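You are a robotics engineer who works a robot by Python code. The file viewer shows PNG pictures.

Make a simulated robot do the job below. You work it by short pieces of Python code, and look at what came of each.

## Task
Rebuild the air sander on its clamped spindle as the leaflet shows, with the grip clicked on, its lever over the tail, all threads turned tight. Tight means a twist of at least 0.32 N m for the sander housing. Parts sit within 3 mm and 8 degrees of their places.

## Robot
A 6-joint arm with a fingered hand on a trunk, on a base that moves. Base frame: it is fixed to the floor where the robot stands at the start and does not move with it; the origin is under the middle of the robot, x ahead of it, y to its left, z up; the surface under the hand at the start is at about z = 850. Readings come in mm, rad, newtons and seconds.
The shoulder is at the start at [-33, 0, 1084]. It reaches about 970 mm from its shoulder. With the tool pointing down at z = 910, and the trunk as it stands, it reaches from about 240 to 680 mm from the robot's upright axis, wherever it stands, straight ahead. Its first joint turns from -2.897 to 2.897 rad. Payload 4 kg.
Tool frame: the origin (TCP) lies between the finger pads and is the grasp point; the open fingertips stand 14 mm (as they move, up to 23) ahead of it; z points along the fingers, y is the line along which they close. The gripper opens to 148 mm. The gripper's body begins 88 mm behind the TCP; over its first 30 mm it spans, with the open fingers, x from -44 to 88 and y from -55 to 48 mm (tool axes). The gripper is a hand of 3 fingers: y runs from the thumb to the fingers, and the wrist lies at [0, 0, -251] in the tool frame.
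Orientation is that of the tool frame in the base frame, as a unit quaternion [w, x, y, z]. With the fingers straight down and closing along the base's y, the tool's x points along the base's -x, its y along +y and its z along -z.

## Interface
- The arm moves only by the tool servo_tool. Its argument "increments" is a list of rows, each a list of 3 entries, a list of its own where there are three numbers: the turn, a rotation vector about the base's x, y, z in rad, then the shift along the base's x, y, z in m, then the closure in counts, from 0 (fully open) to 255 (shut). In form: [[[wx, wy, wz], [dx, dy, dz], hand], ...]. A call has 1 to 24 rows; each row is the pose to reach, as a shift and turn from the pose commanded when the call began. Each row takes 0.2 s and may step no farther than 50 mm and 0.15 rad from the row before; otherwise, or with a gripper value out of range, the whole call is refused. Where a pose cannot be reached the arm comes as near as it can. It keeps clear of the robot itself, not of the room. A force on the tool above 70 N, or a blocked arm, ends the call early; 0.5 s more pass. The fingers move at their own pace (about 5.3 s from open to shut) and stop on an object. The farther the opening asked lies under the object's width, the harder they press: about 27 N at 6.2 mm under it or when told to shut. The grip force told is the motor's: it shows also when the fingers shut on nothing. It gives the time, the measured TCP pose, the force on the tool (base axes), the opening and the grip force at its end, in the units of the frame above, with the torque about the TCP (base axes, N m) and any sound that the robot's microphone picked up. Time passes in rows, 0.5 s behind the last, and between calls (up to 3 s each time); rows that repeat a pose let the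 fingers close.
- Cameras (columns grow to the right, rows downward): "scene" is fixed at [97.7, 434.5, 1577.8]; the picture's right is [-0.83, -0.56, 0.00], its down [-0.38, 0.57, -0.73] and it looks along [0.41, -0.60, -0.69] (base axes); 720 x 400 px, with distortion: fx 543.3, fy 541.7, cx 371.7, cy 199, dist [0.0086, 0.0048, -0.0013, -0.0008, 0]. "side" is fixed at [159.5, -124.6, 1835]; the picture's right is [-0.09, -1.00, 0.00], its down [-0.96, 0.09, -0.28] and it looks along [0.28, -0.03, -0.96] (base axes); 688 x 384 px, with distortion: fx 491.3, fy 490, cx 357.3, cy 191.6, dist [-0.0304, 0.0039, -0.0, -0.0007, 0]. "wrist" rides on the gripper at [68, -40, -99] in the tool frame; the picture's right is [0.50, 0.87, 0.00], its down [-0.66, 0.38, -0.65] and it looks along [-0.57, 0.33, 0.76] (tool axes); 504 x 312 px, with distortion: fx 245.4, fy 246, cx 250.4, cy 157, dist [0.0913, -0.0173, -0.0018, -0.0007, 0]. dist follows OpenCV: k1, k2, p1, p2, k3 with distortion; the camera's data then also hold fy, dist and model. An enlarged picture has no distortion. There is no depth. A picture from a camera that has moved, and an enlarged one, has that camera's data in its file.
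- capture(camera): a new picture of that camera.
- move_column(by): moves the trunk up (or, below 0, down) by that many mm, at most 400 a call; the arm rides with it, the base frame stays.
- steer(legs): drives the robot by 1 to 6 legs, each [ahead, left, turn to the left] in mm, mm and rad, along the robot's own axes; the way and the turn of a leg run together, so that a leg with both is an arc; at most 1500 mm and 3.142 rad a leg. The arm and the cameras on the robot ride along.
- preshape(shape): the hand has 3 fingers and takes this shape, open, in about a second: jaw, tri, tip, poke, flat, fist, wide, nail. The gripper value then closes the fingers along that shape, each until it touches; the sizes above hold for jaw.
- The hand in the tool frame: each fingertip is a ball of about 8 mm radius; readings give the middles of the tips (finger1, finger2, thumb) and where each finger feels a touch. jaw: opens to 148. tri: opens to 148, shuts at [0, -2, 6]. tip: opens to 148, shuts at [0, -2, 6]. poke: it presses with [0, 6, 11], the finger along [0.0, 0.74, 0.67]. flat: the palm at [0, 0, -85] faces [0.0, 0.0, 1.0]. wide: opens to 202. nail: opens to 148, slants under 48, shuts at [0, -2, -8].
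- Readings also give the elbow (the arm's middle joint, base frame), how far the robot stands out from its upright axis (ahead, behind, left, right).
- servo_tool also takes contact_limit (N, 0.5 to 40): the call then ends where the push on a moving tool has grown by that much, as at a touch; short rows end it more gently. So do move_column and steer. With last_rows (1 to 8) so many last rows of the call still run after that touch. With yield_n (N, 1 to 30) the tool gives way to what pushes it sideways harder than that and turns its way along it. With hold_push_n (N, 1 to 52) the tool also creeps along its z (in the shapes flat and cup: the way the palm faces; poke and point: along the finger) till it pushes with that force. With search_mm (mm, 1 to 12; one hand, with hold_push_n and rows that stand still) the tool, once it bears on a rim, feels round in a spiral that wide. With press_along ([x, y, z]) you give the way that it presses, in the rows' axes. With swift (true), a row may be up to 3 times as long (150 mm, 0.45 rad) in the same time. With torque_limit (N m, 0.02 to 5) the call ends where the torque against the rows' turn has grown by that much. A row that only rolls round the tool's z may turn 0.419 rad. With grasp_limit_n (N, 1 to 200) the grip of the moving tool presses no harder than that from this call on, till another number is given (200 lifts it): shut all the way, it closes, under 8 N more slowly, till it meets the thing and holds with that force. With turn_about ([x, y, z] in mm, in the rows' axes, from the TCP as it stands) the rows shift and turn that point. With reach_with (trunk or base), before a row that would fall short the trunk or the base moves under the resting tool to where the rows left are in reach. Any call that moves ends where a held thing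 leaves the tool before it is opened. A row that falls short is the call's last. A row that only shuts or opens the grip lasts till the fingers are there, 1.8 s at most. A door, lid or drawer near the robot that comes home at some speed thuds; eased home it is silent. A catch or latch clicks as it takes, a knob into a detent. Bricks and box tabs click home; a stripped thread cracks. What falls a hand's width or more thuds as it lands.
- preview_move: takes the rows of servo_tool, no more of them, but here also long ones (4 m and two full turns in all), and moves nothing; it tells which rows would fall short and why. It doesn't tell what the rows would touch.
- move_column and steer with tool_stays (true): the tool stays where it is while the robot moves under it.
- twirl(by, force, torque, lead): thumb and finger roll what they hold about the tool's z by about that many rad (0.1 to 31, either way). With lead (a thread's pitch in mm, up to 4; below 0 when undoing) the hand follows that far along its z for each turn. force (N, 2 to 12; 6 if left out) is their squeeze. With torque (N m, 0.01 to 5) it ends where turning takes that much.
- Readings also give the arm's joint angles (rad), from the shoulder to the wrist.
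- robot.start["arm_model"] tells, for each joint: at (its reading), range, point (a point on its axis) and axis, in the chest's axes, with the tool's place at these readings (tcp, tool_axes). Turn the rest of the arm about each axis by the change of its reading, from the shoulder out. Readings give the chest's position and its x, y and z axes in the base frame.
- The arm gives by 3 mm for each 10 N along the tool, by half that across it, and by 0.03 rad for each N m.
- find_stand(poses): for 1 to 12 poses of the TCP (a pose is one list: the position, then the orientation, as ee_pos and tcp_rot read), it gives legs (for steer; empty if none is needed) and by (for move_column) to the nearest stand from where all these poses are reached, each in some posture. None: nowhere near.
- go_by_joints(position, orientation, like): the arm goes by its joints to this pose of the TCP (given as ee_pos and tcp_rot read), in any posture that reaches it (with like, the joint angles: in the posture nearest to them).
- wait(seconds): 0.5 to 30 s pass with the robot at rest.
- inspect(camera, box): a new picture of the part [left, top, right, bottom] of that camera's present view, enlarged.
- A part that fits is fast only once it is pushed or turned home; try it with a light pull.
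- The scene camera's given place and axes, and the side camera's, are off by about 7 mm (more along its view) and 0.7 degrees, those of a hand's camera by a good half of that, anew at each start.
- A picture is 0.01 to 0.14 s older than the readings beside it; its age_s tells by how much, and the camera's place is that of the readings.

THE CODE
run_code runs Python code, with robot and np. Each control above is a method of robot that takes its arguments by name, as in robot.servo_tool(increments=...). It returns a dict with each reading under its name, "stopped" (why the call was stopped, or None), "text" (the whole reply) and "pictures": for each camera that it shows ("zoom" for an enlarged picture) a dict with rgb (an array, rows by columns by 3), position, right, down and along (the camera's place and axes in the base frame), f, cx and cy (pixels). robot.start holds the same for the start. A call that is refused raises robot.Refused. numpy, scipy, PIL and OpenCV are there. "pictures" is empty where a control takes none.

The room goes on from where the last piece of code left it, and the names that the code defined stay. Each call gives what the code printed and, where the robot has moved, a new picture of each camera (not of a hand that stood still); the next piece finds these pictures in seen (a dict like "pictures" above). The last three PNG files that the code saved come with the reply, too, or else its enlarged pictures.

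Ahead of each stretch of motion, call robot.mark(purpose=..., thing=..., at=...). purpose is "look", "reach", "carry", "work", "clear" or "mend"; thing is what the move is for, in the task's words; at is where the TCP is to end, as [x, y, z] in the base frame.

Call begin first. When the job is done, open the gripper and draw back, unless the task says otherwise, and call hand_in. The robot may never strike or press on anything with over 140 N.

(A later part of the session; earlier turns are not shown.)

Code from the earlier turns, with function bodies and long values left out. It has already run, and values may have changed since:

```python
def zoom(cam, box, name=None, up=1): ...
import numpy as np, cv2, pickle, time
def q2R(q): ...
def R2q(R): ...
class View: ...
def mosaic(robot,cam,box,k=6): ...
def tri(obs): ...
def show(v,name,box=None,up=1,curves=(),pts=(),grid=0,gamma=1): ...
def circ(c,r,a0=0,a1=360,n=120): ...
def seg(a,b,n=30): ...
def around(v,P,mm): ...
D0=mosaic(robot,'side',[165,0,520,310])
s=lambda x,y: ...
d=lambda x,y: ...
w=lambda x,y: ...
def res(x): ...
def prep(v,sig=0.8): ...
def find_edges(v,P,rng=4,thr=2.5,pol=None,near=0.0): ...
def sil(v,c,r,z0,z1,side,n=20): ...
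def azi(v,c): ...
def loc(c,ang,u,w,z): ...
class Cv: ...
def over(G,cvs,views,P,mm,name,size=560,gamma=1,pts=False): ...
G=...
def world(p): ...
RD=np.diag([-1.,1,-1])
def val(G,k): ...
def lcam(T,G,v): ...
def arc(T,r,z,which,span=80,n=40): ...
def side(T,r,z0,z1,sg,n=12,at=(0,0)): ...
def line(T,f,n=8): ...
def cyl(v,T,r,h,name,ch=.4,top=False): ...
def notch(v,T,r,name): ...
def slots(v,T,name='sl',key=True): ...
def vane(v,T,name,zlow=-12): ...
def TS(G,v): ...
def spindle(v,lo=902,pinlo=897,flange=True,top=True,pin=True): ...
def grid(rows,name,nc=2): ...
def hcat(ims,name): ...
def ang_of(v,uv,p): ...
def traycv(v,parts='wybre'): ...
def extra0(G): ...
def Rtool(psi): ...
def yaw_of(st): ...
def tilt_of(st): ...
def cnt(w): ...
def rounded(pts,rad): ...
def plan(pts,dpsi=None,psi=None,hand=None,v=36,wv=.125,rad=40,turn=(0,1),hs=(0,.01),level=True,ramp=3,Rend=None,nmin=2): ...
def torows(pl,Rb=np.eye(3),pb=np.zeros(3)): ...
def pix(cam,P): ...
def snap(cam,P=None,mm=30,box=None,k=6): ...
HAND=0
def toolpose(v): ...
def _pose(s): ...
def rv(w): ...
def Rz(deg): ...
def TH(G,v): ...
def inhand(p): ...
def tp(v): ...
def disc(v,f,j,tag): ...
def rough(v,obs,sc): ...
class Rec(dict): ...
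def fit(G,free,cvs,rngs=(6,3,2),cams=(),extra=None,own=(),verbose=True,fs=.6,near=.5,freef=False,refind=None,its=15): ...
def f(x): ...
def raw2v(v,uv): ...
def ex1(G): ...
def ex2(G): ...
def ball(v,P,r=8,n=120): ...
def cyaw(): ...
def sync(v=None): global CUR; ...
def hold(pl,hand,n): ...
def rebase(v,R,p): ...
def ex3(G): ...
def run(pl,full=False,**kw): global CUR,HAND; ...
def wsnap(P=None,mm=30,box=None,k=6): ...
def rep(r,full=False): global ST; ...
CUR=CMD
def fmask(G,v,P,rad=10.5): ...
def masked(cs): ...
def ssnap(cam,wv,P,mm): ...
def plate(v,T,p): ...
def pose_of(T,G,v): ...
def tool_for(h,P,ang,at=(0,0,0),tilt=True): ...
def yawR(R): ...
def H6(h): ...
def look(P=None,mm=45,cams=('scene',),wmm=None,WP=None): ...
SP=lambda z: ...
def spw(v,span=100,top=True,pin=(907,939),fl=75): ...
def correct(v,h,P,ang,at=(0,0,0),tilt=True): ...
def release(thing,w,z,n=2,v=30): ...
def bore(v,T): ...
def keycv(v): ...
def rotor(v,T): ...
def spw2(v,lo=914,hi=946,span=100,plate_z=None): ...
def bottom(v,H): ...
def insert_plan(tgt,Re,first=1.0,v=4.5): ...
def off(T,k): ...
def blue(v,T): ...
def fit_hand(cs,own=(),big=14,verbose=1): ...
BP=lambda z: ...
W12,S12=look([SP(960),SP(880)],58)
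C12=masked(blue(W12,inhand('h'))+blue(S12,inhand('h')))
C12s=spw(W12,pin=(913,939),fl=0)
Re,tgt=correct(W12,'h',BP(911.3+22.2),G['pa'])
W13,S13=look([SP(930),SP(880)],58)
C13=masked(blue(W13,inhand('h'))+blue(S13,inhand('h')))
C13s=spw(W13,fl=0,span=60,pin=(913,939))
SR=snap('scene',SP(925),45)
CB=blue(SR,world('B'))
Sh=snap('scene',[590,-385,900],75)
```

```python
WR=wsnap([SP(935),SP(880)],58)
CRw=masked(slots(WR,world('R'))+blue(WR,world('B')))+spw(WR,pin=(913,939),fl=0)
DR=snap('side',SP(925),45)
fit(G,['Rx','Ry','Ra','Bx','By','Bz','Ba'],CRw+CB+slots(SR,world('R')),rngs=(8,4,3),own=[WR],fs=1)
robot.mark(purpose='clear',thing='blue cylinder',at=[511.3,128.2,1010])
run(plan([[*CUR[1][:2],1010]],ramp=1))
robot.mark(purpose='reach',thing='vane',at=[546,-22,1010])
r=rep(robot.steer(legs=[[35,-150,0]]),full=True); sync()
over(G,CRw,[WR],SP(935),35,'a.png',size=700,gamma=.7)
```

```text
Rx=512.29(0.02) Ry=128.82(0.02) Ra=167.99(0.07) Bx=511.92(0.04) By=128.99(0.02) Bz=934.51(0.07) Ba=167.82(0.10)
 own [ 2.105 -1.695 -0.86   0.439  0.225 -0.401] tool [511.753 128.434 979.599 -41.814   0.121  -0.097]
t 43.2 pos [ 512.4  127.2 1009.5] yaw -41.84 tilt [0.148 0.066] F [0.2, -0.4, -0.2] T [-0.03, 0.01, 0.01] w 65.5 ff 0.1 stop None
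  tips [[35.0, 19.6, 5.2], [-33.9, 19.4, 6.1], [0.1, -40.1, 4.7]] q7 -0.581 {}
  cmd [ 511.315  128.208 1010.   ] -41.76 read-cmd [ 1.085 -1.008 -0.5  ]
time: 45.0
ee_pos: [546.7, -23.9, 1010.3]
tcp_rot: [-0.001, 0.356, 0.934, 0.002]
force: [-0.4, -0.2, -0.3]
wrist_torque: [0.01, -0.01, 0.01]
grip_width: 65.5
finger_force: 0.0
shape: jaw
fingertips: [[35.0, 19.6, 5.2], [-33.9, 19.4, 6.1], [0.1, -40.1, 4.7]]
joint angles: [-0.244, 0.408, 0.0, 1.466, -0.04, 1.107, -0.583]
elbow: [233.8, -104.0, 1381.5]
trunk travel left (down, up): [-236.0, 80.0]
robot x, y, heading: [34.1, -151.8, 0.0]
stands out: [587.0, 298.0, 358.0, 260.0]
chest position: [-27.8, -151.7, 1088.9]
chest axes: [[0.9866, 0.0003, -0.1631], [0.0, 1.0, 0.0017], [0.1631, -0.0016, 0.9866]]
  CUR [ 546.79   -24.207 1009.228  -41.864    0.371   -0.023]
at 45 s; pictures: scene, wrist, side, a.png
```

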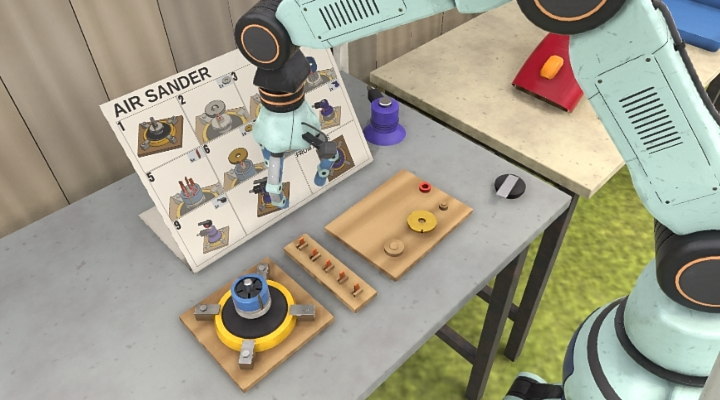

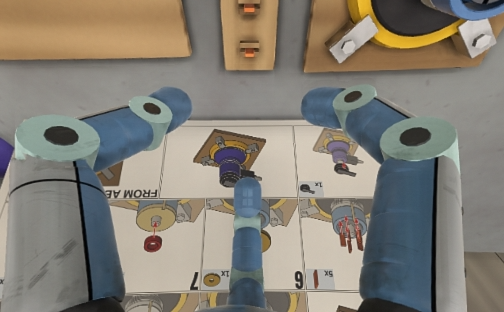

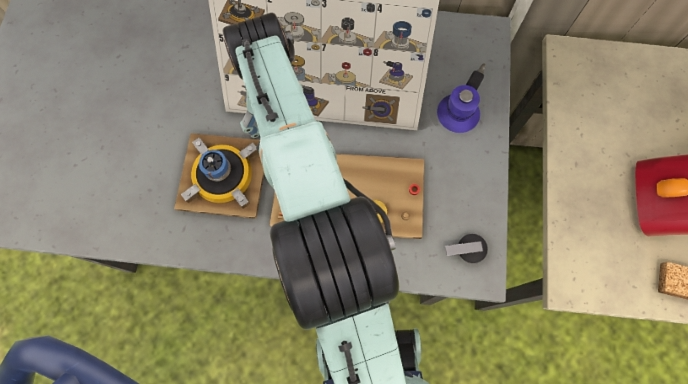

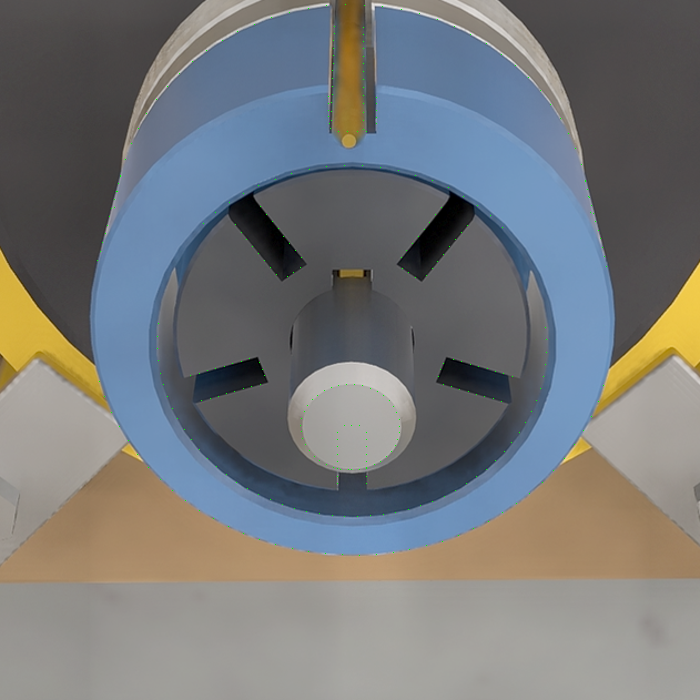

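```python
Sh=snap('scene',[[607,-388,880],[660,-420,930]],60); Dh=snap('side',[[607,-388,880],[660,-430,930]],60)
WV=wsnap(box=[200,0,504,100]); WV.sig=np.array([.003]*3+[1.5]*3)
CV=sum([vane(WV,world(f'v{i}'),f'v{i}') for i in (0,1)],[])+[Cv(WV,arc(TS,'rb','zb','near',178,200),name='blk',thr=12)]
fit(G,[],CV,rngs=(10,5,3),own=[WV],verbose=1,fs=1)
sync(WV)
def VP(i): return np.array([G[f'v{i}{k}'] for k in 'xyz'])
OFF=5.0
def vane_tool(i,psi,g=3.2):
    return loc(VP(i),210+psi,-OFF,0,VP(i)[2]-g+5.7)
tgt=vane_tool(0,-131.5)+[0,0,14]; print(tgt)
robot.mark(purpose='reach',thing='vane',at=tgt.tolist())
run(plan([tgt],psi=-131.5,hand=cnt(17),turn=(0,.95)))
W14,S14=look(VP(0),45)
C14=masked(vane(W14,world('v0'),'v0'))
over(G,C14,[W14,S14],VP(0)+[0,0,5],36,'a.png',size=800)
```

```text
own [-0.097 -1.535  1.687  0.061 -0.65   0.122] tool [ 546.851  -24.857 1009.35   -41.767    0.365   -0.11 ]
  CUR [ 546.851  -24.857 1009.35   -41.767    0.365   -0.11 ]
[541.821 -26.117 899.113]
t 48.6 pos [541.3 -24.9 898.8] yaw -131.59 tilt [0.011 0.256] F [-0.7, -1.2, 0.1] T [-0.01, -0.01, 0.01] w 16.6 ff 0.1 stop None
  tips [[14.4, 7.8, 5.9], [-14.4, 8.0, 5.5], [0.1, -16.3, 6.0]] q7 0.991 {}
  cmd [541.821 -26.117 899.113] -131.50 read-cmd [-0.521  1.217 -0.313]
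at 49 s; pictures: scene, wrist, side, a.png
```

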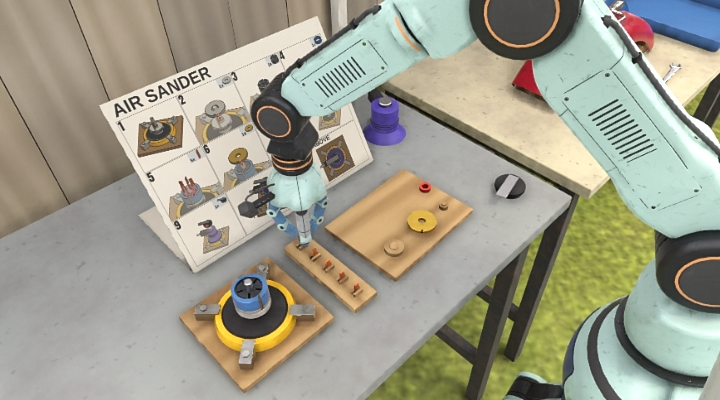

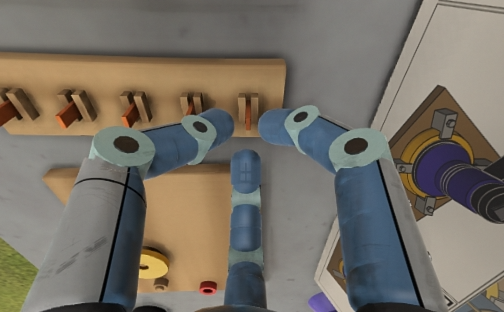

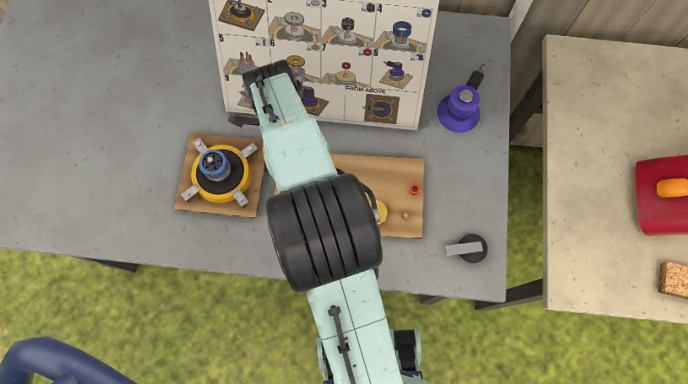

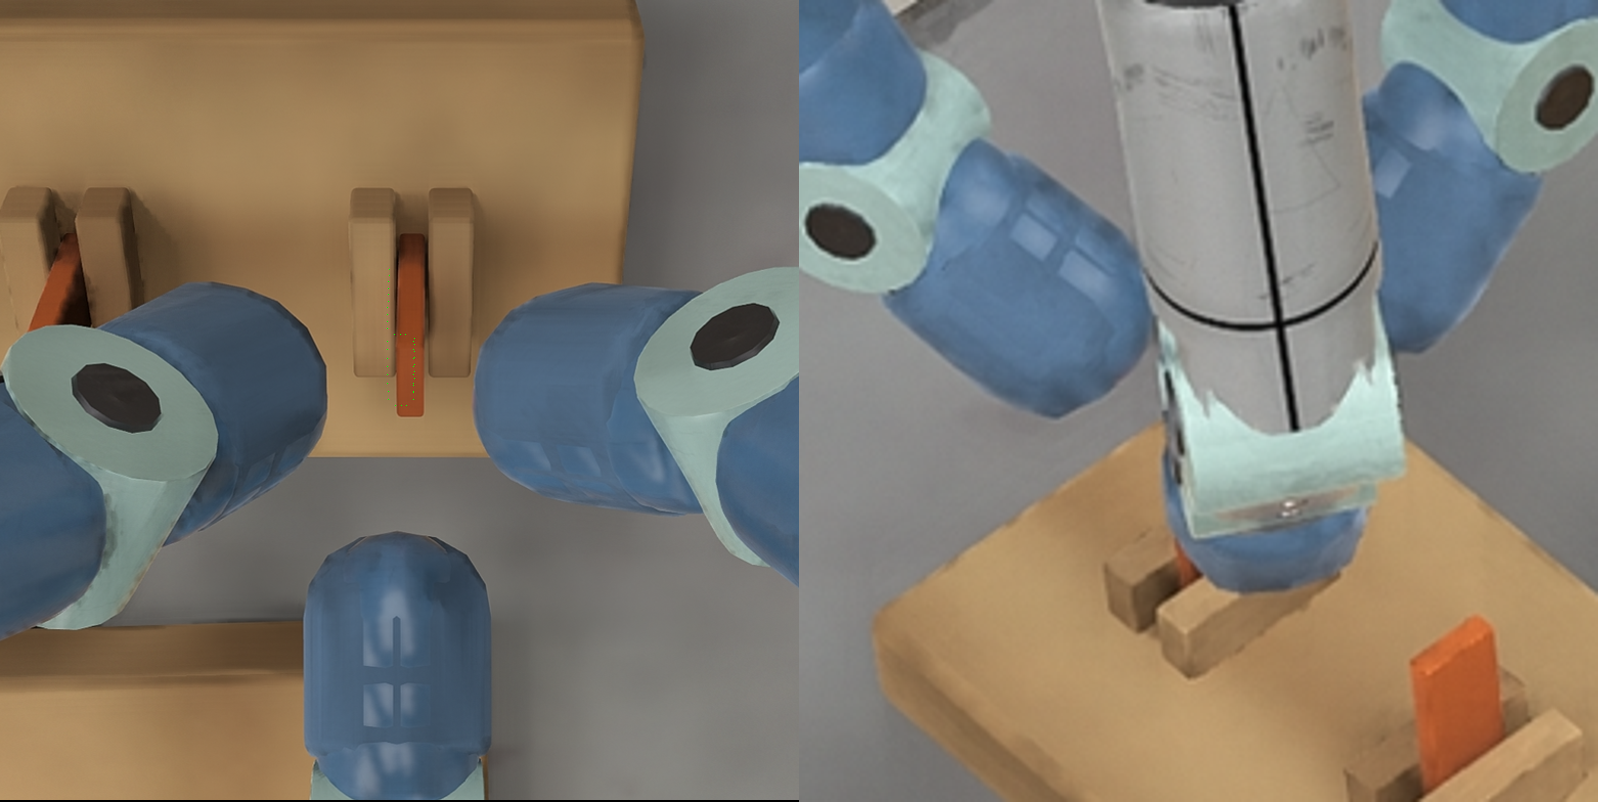

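```python
lib9=r'''
def vbox(v,T,name='v',G_=None,zmin=None,crease=True):
    g=G if G_ is None else G_
    R,t,c=lcam(T,g,v); o=[]
    half=lambda G:np.array([G['vw'],G['vt'],G['vH']/2]); ctr=lambda G:np.array([0,0,-G['vH']/2])
    h=half(g); c=c-ctr(g); mid=v.proj(R@ctr(g)+t)
    for ax in range(3):
        a,b=[k for k in range(3) if k!=ax]
        for sa in (1,-1):
            for sb in (1,-1):
                fa,fb=sa*c[a]>h[a],sb*c[b]>h[b]
                if not(fa or fb): continue
                if fa and fb and not(crease and b==2): continue
                def f(G,ax=ax,a=a,b=b,sa=sa,sb=sb,d=1):
                    h=half(G); p=np.zeros(3); p[a]=sa*h[a]; p[b]=sb*h[b]; e=np.zeros(3); e[ax]=d*(h[ax]-(.65 if ax==1 else 1)); return p+ctr(G)-e,p+ctr(G)+e
                A,B=[v.proj(R@q+t) for q in f(g)]; N=np.array([-(B-A)[1],(B-A)[0]]); d=1 if N@((A+B)/2-mid)>0 else -1
                cv=Cv(v,line(T,lambda G,f=f,d=d:f(G,d=d),[10,4,24][ax]),name=name+'wtv'[ax]+('c' if fa and fb else ''),pol=None if fa and fb else (-1,1,0),thr=1. if fa and fb else 1.5)
                cv.mask=(lambda G,v,P:(P[:,2]>zmin)) if zmin else None
                o.append(cv)
    return o
'''
open('lib9.py','w').write(lib9); exec(lib9)
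G['vH']=21.1
W14=wsnap(box=[0,70,300,160]); W14.sig=np.array([.002]*3+[1.5]*3)
C14=sum([vbox(W14,world(f'v{i}'),f'v{i}',zmin=870) for i in (0,2,3,4)],[])
fit(G,[],C14,rngs=(16,8,4,3),own=[W14],verbose=2,fs=1)
Cb=vbox(W14,world('v0')); G2=dict(G); fit(G2,['vH','vw','vt'],Cb+C14,rngs=(6,3),fs=1)
show(W14,'a.png',curves=[c.fn(G2,W14) for c in C14])
```

```text
own [ 1.22   3.608 -0.53  -0.608  1.023 -0.267] tool [ 541.213  -25.094  898.846 -131.53     0.07     0.207]
v0w/wr:10:-1.0/1.0 v0wc/wr:10:-0.2/0.2 v0tc/wr:4:0.7/0.7 v0t/wr:4:-1.4/1.4 v0v/wr:14:-0.1/0.2 v0v/wr:14:-0.4/0.4 v2w/wr:9:-0.6/0.6 v2wc/wr:10:0.2/0.2 v2tc/wr:4:-0.1/0.1 v2v/wr:14:0.4/0.4 v2v/wr:13:0.5/0.5 v3w/wr:10:-0.0/0.1 v3wc/wr:10:0.3/0.3 v3tc/wr:4:0.5/0.5 v3t/wr:4:-0.6/0.6 v3v/wr:14:0.1/0.1 v3v/wr:14:0.4/0.4 v4wc/wr:2:0.6/0.6 v4t/wr:2:-0.7/0.7 v4v/wr:5:0.2/0.2 v4v/wr:14:0.1/0.1
vH=21.27(0.11) vw=3.85(0.01) vt=1.23(0.01)
at 49 s; pictures: a.png
```

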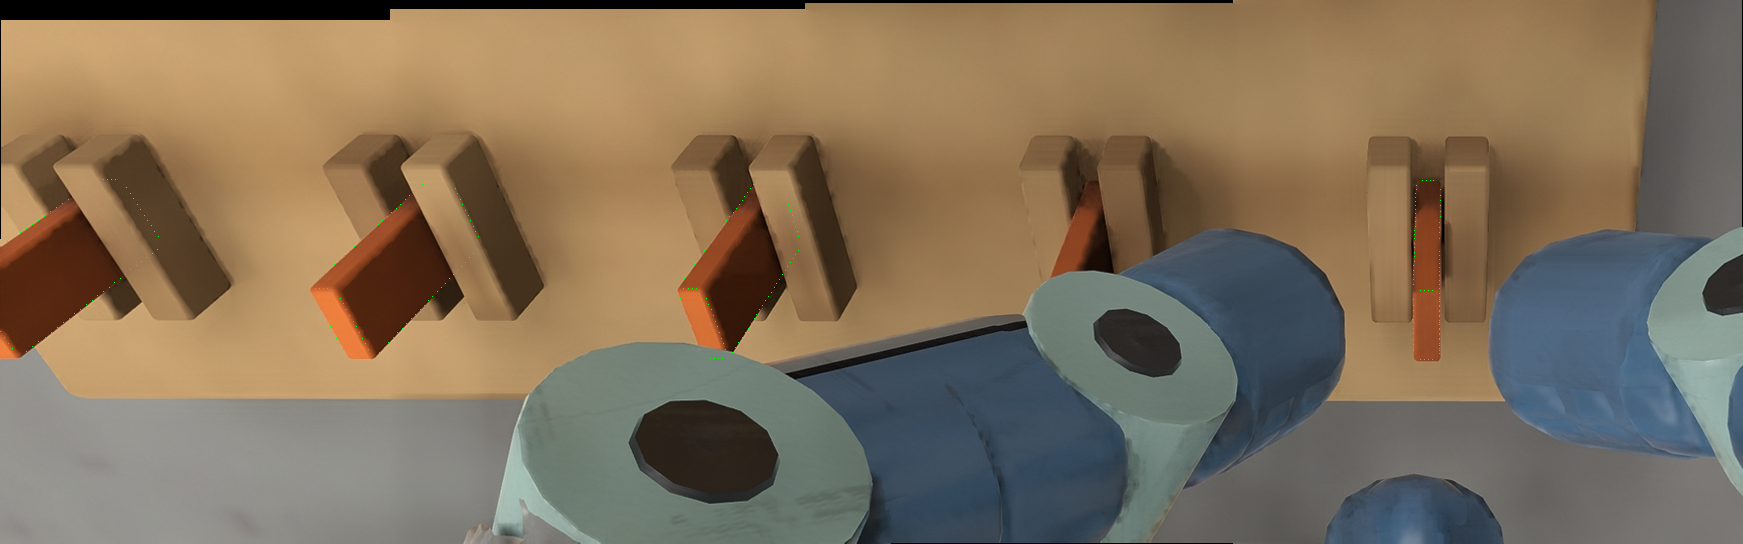

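```python
G.update(vH=21.3,vw=3.85,vt=1.22)
sync(W14)
tgt=vane_tool(0,-131.5)
robot.mark(purpose='reach',thing='vane',at=tgt.tolist())
run(plan([tgt],psi=-131.5,hand=cnt(13),v=6,ramp=1.5))
W15=wsnap(VP(0),20)
def vane_in_hand(i):
    R,p=CUR; R=R@RD; q=(VP(i)-p)@R; G.update(hx=q[0],hy=q[1],hz=q[2],ha=210,htx=0,hty=0)
def vane_rep():
    A=Rz(210); q=np.array([G['hx'],G['hy'],G['hz']])@A; z=world('h')(G,None)[0][:,2]@A
    print('  in hand: out %.2f lat %.2f z %.2f yaw %.2f lean out %.2f lean lat %.2f'%(*q,G['ha']-210,np.degrees(z[0]),np.degrees(z[1])))
def vane_fit(views,sz=.3,st=.5,big=12,mask=False,own=(),more=[],verbose=0,z0=None):
    g0={k:G[k] for k in H6('h')}; sg=dict(hx=2,hy=2,hz=sz,ha=5,htx=st,hty=st)
    if z0 is not None: g0['hz']=z0
    ex=lambda G:[(G[k]-g0[k])/sg[k] for k in g0]
    for rn in ((big,8),(5,3)):
        cs=sum([vbox(v,inhand('h')) for v in views],[])
        if mask:
            for c in cs: c.mask=lambda G,v,P:fmask(G,v,P,8.6)
        fit(G,H6('h'),cs+more,rngs=rn,extra=ex,fs=1,verbose=verbose if rn[0]==5 else 0,own=own)
    vane_rep(); return cs
vane_in_hand(0); C15=vane_fit([W15])
over(G,C15,[W15],VP(0),22,'a.png',size=700)
```

```text
CUR [ 541.213  -25.094  898.846 -131.53     0.07     0.207]
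t 49.7 pos [541.5 -25.  884.2] yaw -131.48 tilt [0.01  0.256] F [0.4, 0.2, -0.5] T [0.02, -0.02, 0.01] w 12.1 ff 0.1 stop None
  tips [[12.4, 7.2, 6.5], [-11.7, 6.6, 5.3], [-0.4, -14.1, 6.3]] q7 0.99 {}
  cmd [541.821 -26.117 885.113] -131.50 read-cmd [-0.321  1.117 -0.913]
  in hand: out 5.26 lat 0.22 z -2.32 yaw -0.91 lean out 0.46 lean lat 0.43
at 50 s; pictures: scene, wrist, side, a.png
```

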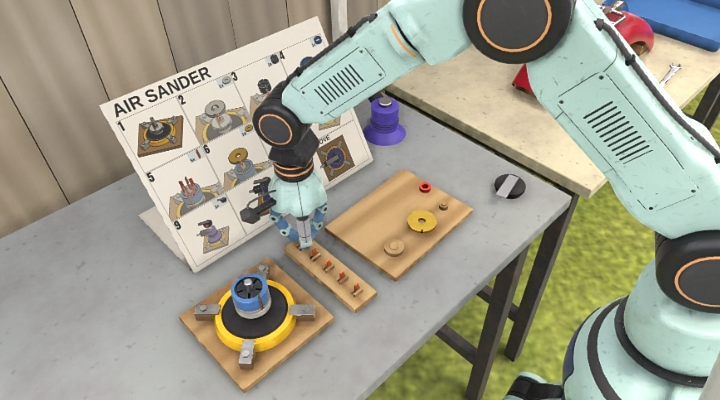

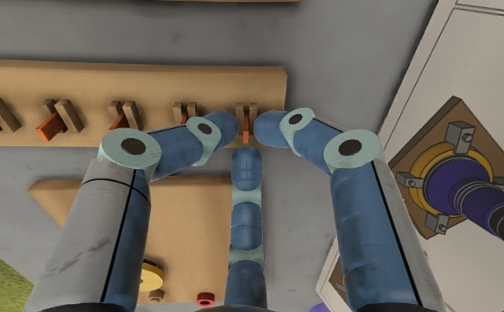

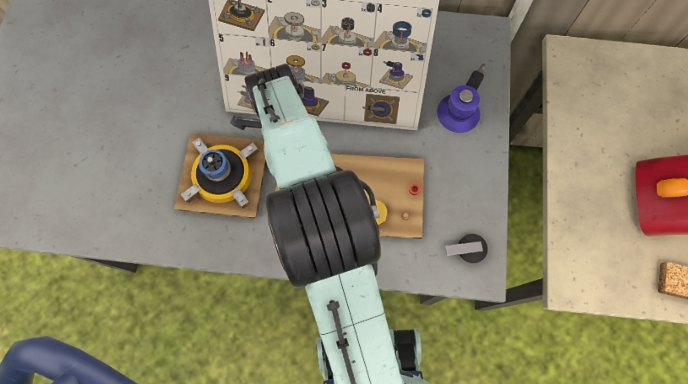

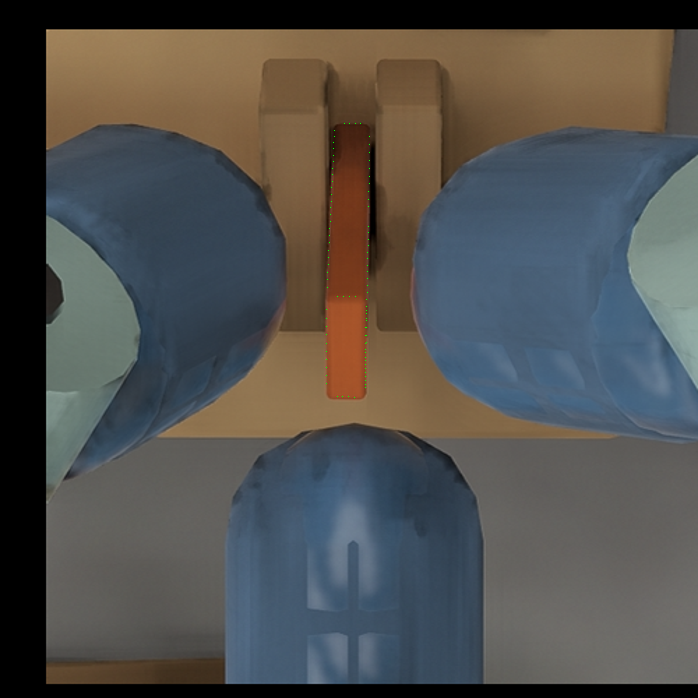

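```python
robot.mark(purpose='reach',thing='vane',at=CUR[1].tolist())
run(hold([],255,1),grasp_limit_n=6)
W16=wsnap(VP(0),20)
C16=vane_fit([W16],sz=.7,st=3,verbose=2)
over(G,C16,[W16],VP(0),20,'a.png',size=800)
```

```text
t 51.1 pos [541.5 -25.2 884.3] yaw -131.48 tilt [0.01  0.256] F [0.4, 1.0, 0.6] T [0.0, -0.01, 0.04] w 0.9 ff 4.7 stop None
  tips [[7.3, 4.3, 5.9], [-5.3, 2.5, 5.6], [-0.8, -7.3, 5.3]] q7 0.988 {'mean force': [-0.23, -0.01, 0.07], 'touch': [[4.2, 0.4, 6.0], [-0.2, 0.4, 5.3], [3.4, -2.2, 6.3]]}
  cmd [541.821 -26.117 885.113] -131.50 read-cmd [-0.321  0.917 -0.813]
hx=-4.38(0.33) hy=-2.30(0.19) hz=-2.48(0.51) ha=204.90(1.08) htx=1.46(0.25) hty=-3.84(0.27)
vw/wr:9:0.4/0.8 vtc/wr:4:-0.4/1.1 vt/wr:4:0.1/0.3 vt/wr:3:0.1/0.1 vv/wr:15:0.0/0.5 vv/wr:16:-0.2/0.4
  in hand: out 4.94 lat -0.20 z -2.48 yaw -5.10 lean out 4.05 lean lat -0.66
at 51 s; pictures: scene, wrist, side, a.png
```

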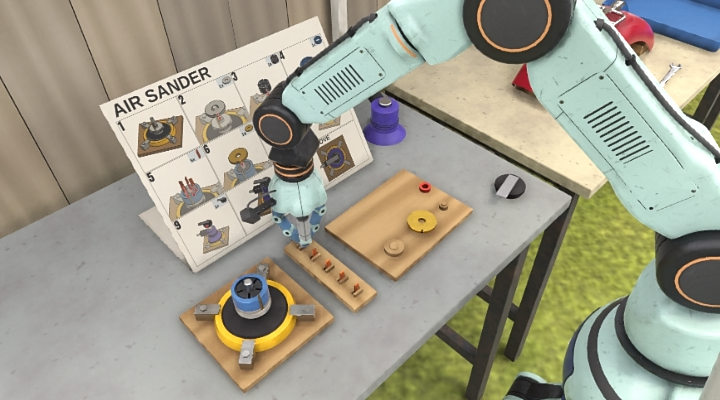

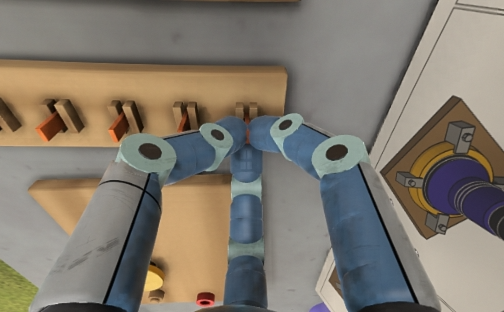

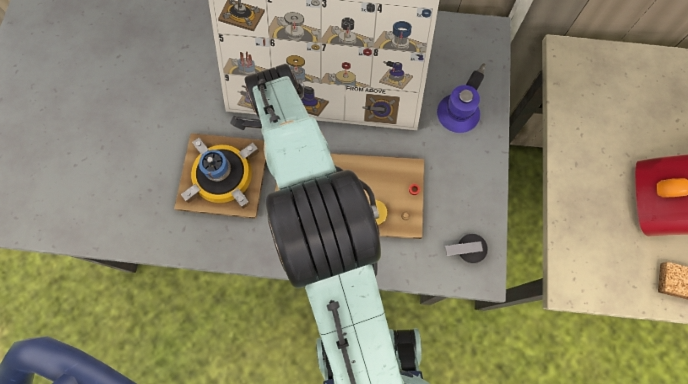

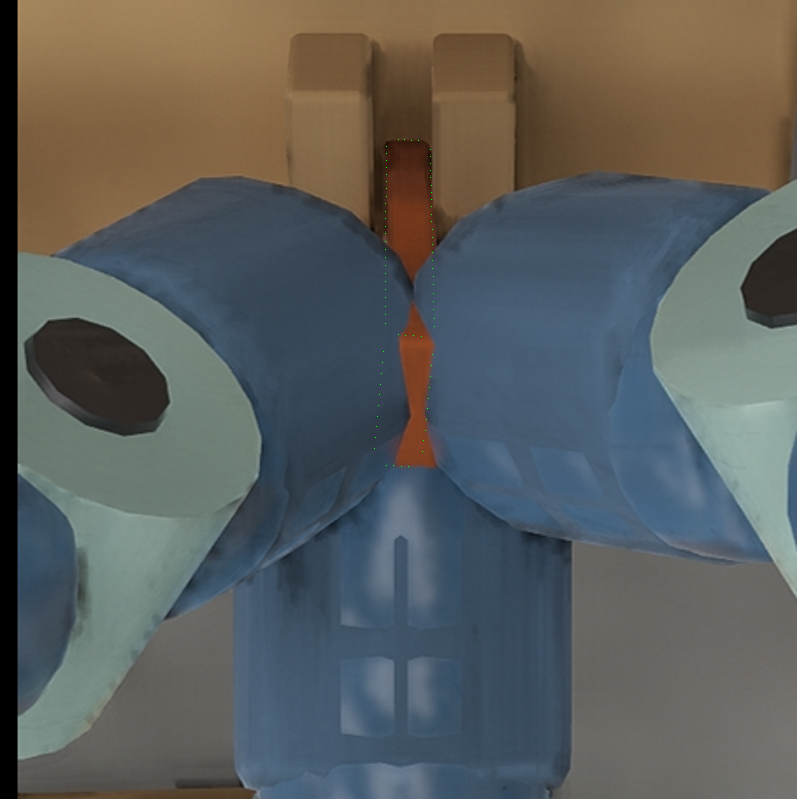

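```python
def SL(k,z,u=14.1): return loc([G['Rx'],G['Ry']],G['Ra']+36+72*k,u,0,z)
def SLA(k): return G['Ra']+36+72*k
def carry_vane(k,psi,zb=953,u=14.3,out=4.0):
    tgt=SL(k,zb+21.3+2.4,u+out)
    robot.mark(purpose='carry',thing='vane',at=tgt.tolist())
    pl=[(np.eye(3),np.array([0,0,4.]),HAND)]+plan([[*CUR[1][:2],1000],[tgt[0],tgt[1],1000],tgt],dpsi=psi-cyaw(),v=26,rad=50,turn=(.08,.9),ramp=4)[1:]
    return run(pl)
G['Rx'],G['Ry']=512.2,128.8
carry_vane(2,-42)
W17=wsnap([SL(2,965),SP(880)],58); S17=ssnap('scene',W17,SL(2,955),40)
def rotcv(v,skip=(),span=100):
    cs=slots(v,world('R')); cs=[c for i,c in enumerate(cs) if i//3 not in skip]
    def m(G,v,P):
        c=v.pose()[1]; ok=fmask(G,v,P)
        for z in np.arange(934,950,2.):
            Q=P+(c-P)*((z-P[:,2])/(c[2]-P[:,2]))[:,None]; ok&=(np.hypot(Q[:,0]-G['sx'],Q[:,1]-G['sy'])>6.7)|(P[:,2]>z)
        return ok
    cs+=cyl(v,world('B'),'PR','bH','b',ch=.55)[1:]+[Cv(v,arc(off(world('B'),'be'),lambda G:G['bi']+.55,0,'near',45,20),name='boreN',thr=1.5)]
    for c in cs: c.mask=m
    return cs+spw(v,span=span,pin=None,fl=0)
C17=rotcv(W17); W17.sig=np.array([.002]*3+[1]*3)
fit(G,[],C17,rngs=(12,6,3),own=[W17],fs=1,verbose=1)
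cs=vbox(W17,inhand('h'))+vbox(S17,inhand('h'))
over(G,C17+cs,[W17,S17],SL(2,955),28,'a.png',size=900)
```

```text
t 55.5 pos [531.4 125.8 977.7] yaw -41.94 tilt [-0.041 -0.107] F [0.1, 0.2, 0.3] T [0.01, 0.0, 0.0] w 0.8 ff 4.4 stop None
  tips [[7.3, 3.9, 6.6], [-4.6, 3.8, 4.9], [0.2, -8.1, 4.3]] q7 -0.298 {'touch': [[4.4, 0.5, 6.3], [1.7, 0.1, 4.8], [2.7, -3.2, 5.1]]}
  cmd [530.099 124.992 976.7  ] -42.00 read-cmd [1.301 0.808 1.   ]
 own [-0.403 -0.436  1.543 -0.43   0.814  0.246] tool [529.669 125.806 976.946 -41.912  -0.023  -0.025]
at 55 s; pictures: scene, wrist, side, a.png
```

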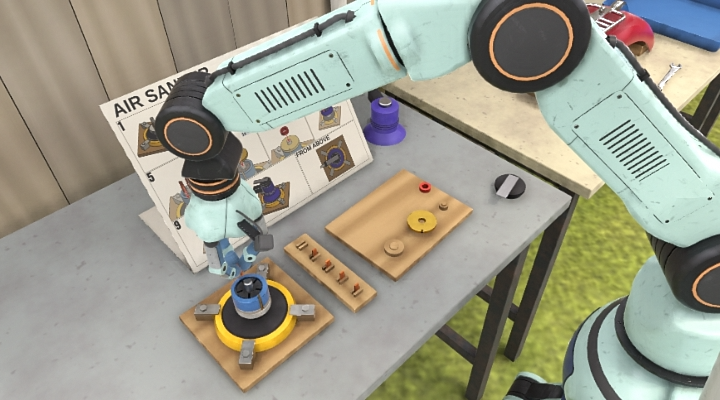

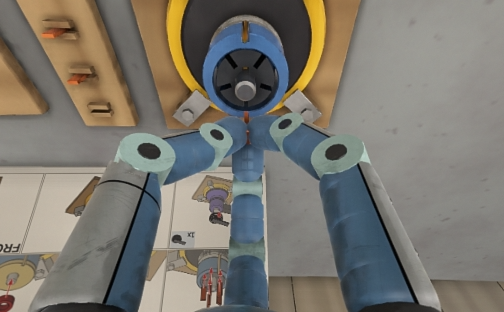

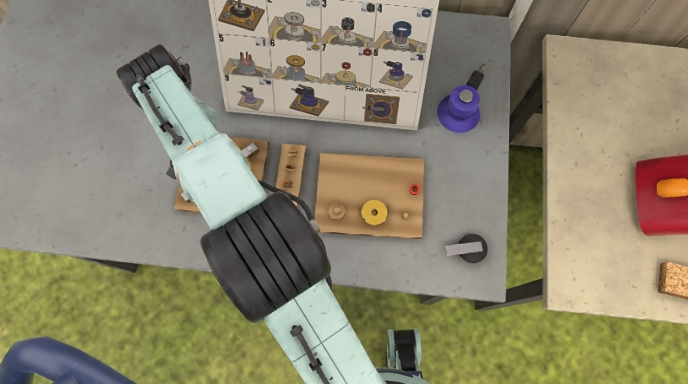

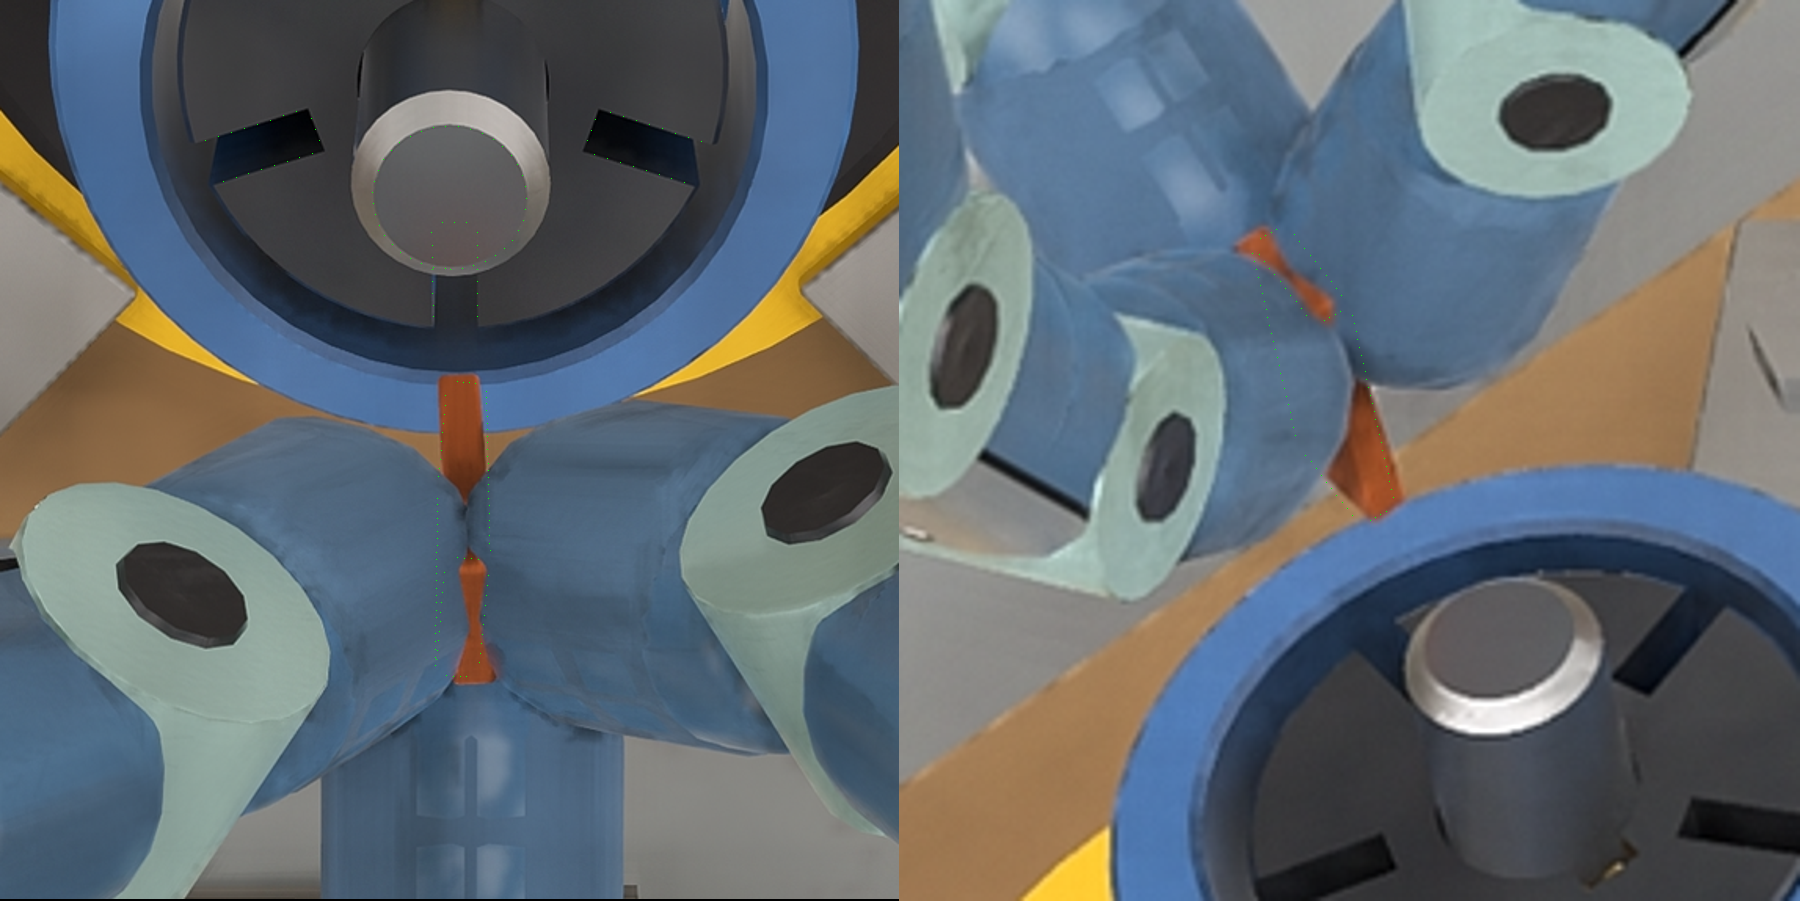

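```python
def vheld(v):
    T=inhand('h'); R,t,c=lcam(T,G,v); o=[]
    def add(f,n,name,inside,pol=(-1,1,0),thr=1.5):
        A,B=[v.proj(R@np.array(q,float)+t) for q in f(G)]; N=np.array([-(B-A)[1],(B-A)[0]])
        flip=N@((A+B)/2-v.proj(R@np.array(inside,float)+t))<0
        o.append(Cv(v,line(T,(lambda G:f(G)[::-1]) if flip else f,n),name=name,pol=pol,thr=thr))
    w,th,H=G['vw'],G['vt'],G['vH']; wr=v.cam=='wrist'
    for s in (1,-1):
        if s*c[1]>th: add(lambda G,s=s:([w-.6,s*th,-H],[w-(4.5 if wr else 3.2),s*th,-H]),12,'bw',[w-2,-s*th,-H+1])
        else: add(lambda G,s=s:([w,s*th,-H+1],[w,s*th,-H+(7.5 if wr else 10)]),12,'v',[w,-s*th,-H+4])
    add(lambda G:([w,-.6,-H],[w,.6,-H]),4,'bot',[w,0,-H+3])
    add(lambda G:([-w,-.5,0],[-w,.5,0]),4,'far',[0,0,0])
    if wr:
        add(lambda G:([w,-.2,0],[w,.2,0]),2,'crease',[0,0,0],pol=(-1,-.5,0),thr=1)
        for s in (1,-1): add(lambda G,s=s:([-w+.35,s*th,0],[-w+.7,s*th,0]),2,'tc',[-w+.5,0,0])
    return o
def vane_fit(views,sz=.5,st=5,big=12,own=(),more=[],verbose=0,z0=None,sa=5):
    g0={k:G[k] for k in H6('h')}; sg=dict(hx=2,hy=2,hz=sz,ha=sa,htx=st,hty=st)
    if z0 is not None: g0['hz']=z0
    ex=lambda G:[(G[k]-g0[k])/sg[k] for k in g0]
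    for rn in ((big,8),(6,4),(3,)):
        cs=sum([vheld(v) for v in views],[])
        fit(G,H6('h'),cs+more,rngs=rn,extra=ex,fs=1,verbose=verbose if rn[0]==3 else 0,own=own,refind=cs)
    vane_rep(); return cs
def vane_world(v,k):
    R,t=inhand('h')(G,v); A=Rz(SLA(k)); b=(t-R[:,2]*G['vH']-[G['Rx'],G['Ry'],0])@A; z=R[:,2]@A; x=-R[:,0]@A
    print('  slot frame: bottom u %.2f w %.2f z %.2f | yaw %.2f lean u %.2f w %.2f'%(*b,np.degrees(np.arctan2(x[1],x[0])),np.degrees(z[0]),np.degrees(z[1]))); return b
G.update(ha=210,hx=-4.4,hy=-2.0,htx=1.8,hty=-2.3)
cs=vane_fit([W17],verbose=2); vane_world(W17,2)
cs=vane_fit([W17,S17],verbose=2,big=6); vane_world(W17,2)
over(G,cs,[W17,S17],SL(2,963),14,'a.png',size=800,pts=True)
```

```text
hx=-4.05(0.34) hy=-1.66(0.19) hz=-2.32(0.47) ha=213.97(0.58) htx=-1.09(0.26) hty=-0.97(0.38)
v/wr:12:-0.2/0.3 bw/wr:12:-0.2/0.2 bot/wr:4:0.0/0.1 far/wr:4:-0.1/0.1 crease/wr:1:-3.2/3.2 tc/wr:2:0.5/0.5 tc/wr:2:0.4/0.4
  in hand: out 4.34 lat -0.59 z -2.32 yaw 3.97 lean out 0.29 lean lat -1.43
  slot frame: bottom u 13.49 w 0.75 z 953.33 | yaw 4.07 lean u -0.32 w 1.45
hx=-4.29(0.15) hy=-1.75(0.09) hz=-1.99(0.19) ha=213.62(0.56) htx=-1.03(0.23) hty=-1.35(0.27)
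v/wr:12:-0.3/0.4 bw/wr:12:-0.3/0.3 bot/wr:4:-0.5/0.5 far/wr:4:0.0/0.1 crease/wr:2:-3.0/3.0 tc/wr:2:0.4/0.4 tc/wr:2:0.5/0.5 v/sc:12:0.8/0.8 bw/sc:12:0.5/0.5 bot/sc:4:0.6/0.6 far/sc:4:-1.0/1.0
  in hand: out 4.59 lat -0.63 z -1.99 yaw 3.62 lean out 0.65 lean lat -1.57
  slot frame: bottom u 13.37 w 0.74 z 953.67 | yaw 3.73 lean u -0.68 w 1.58
at 55 s; pictures: a.png
```

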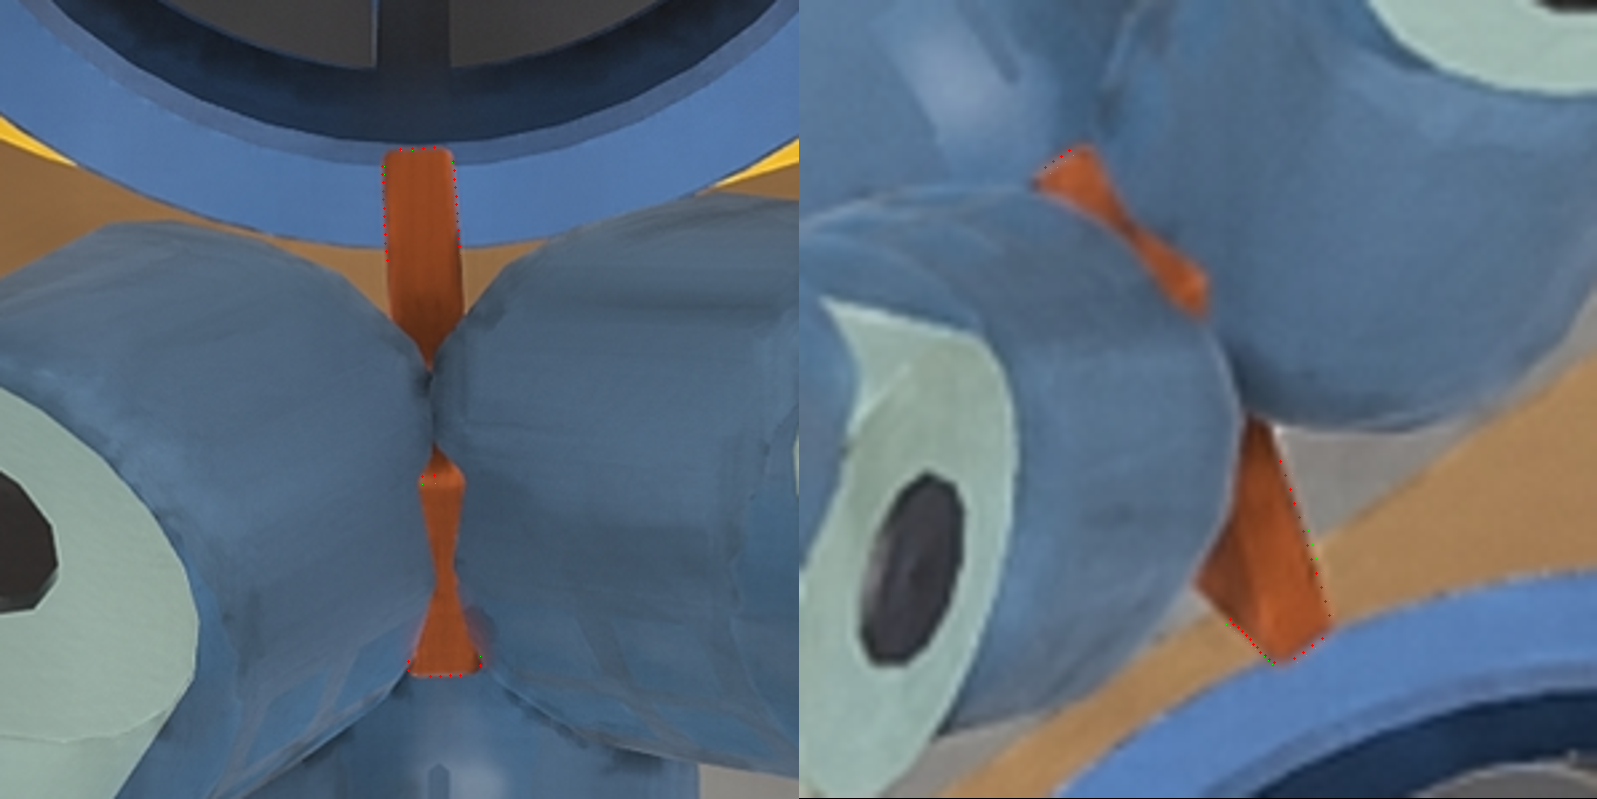

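```python
UT={0:14.05,1:14.6,2:14.8,3:14.6,4:14.05}
def vane_goal(v,k,z): return correct(v,'h',SL(k,z,UT[k]),SLA(k)+180,at=(0,0,-G['vH']))
W17.own[3:]*=.6
Re,tgt=vane_goal(W17,2,935.0); print(tgt,yawR(Re))
robot.mark(purpose='carry',thing='vane',at=tgt.tolist())
run(plan([tgt],psi=yawR(Re),Rend=Re,v=6,ramp=2.5))
def vane_look(k,z,span=70,second='scene'):
    w=wsnap([SL(k,z+12),SP(880)],58); s=ssnap(second,w,SL(k,z),30); w.sig=np.array([.002]*3+[1]*3)
    c=rotcv(w,span=span,skip=DONE); fit(G,[],c,rngs=(12,6,3),own=[w],fs=1,verbose=1); return w,s,c
DONE=[]
W18,S18,C18=vane_look(2,935); vane_world(W18,2)
cs=vbox(W18,inhand('h'))+vbox(S18,inhand('h'))+slots(S18,world('R'))
over(G,C18+cs,[W18,S18],SL(2,943),20,'a.png',size=900)
```

```text
[531.194 123.329 958.069] -45.707902907686766
t 57.0 pos [531.6 123.6 958.5] yaw -45.67 tilt [1.924 0.433] F [0.3, -0.4, -0.3] T [0.03, 0.01, 0.0] w 0.8 ff 3.7 stop None
  tips [[7.3, 3.9, 6.6], [-4.6, 3.8, 4.9], [0.2, -8.1, 4.3]] q7 -0.271 {'touch': [[4.5, 0.3, 5.9], [0.8, 0.0, 4.7], [3.4, -2.9, 6.1]]}
  cmd [531.194 123.329 958.069] -45.71 read-cmd [0.406 0.271 0.431]
 own [2.353 0.559 2.653 0.275 0.425 0.128] tool [531.469 123.754 958.197 -45.554   1.842   0.261]
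  slot frame: bottom u 15.30 w 0.10 z 934.99 | yaw 0.06 lean u 0.09 w -0.14
at 57 s; pictures: scene, wrist, side, a.png
```

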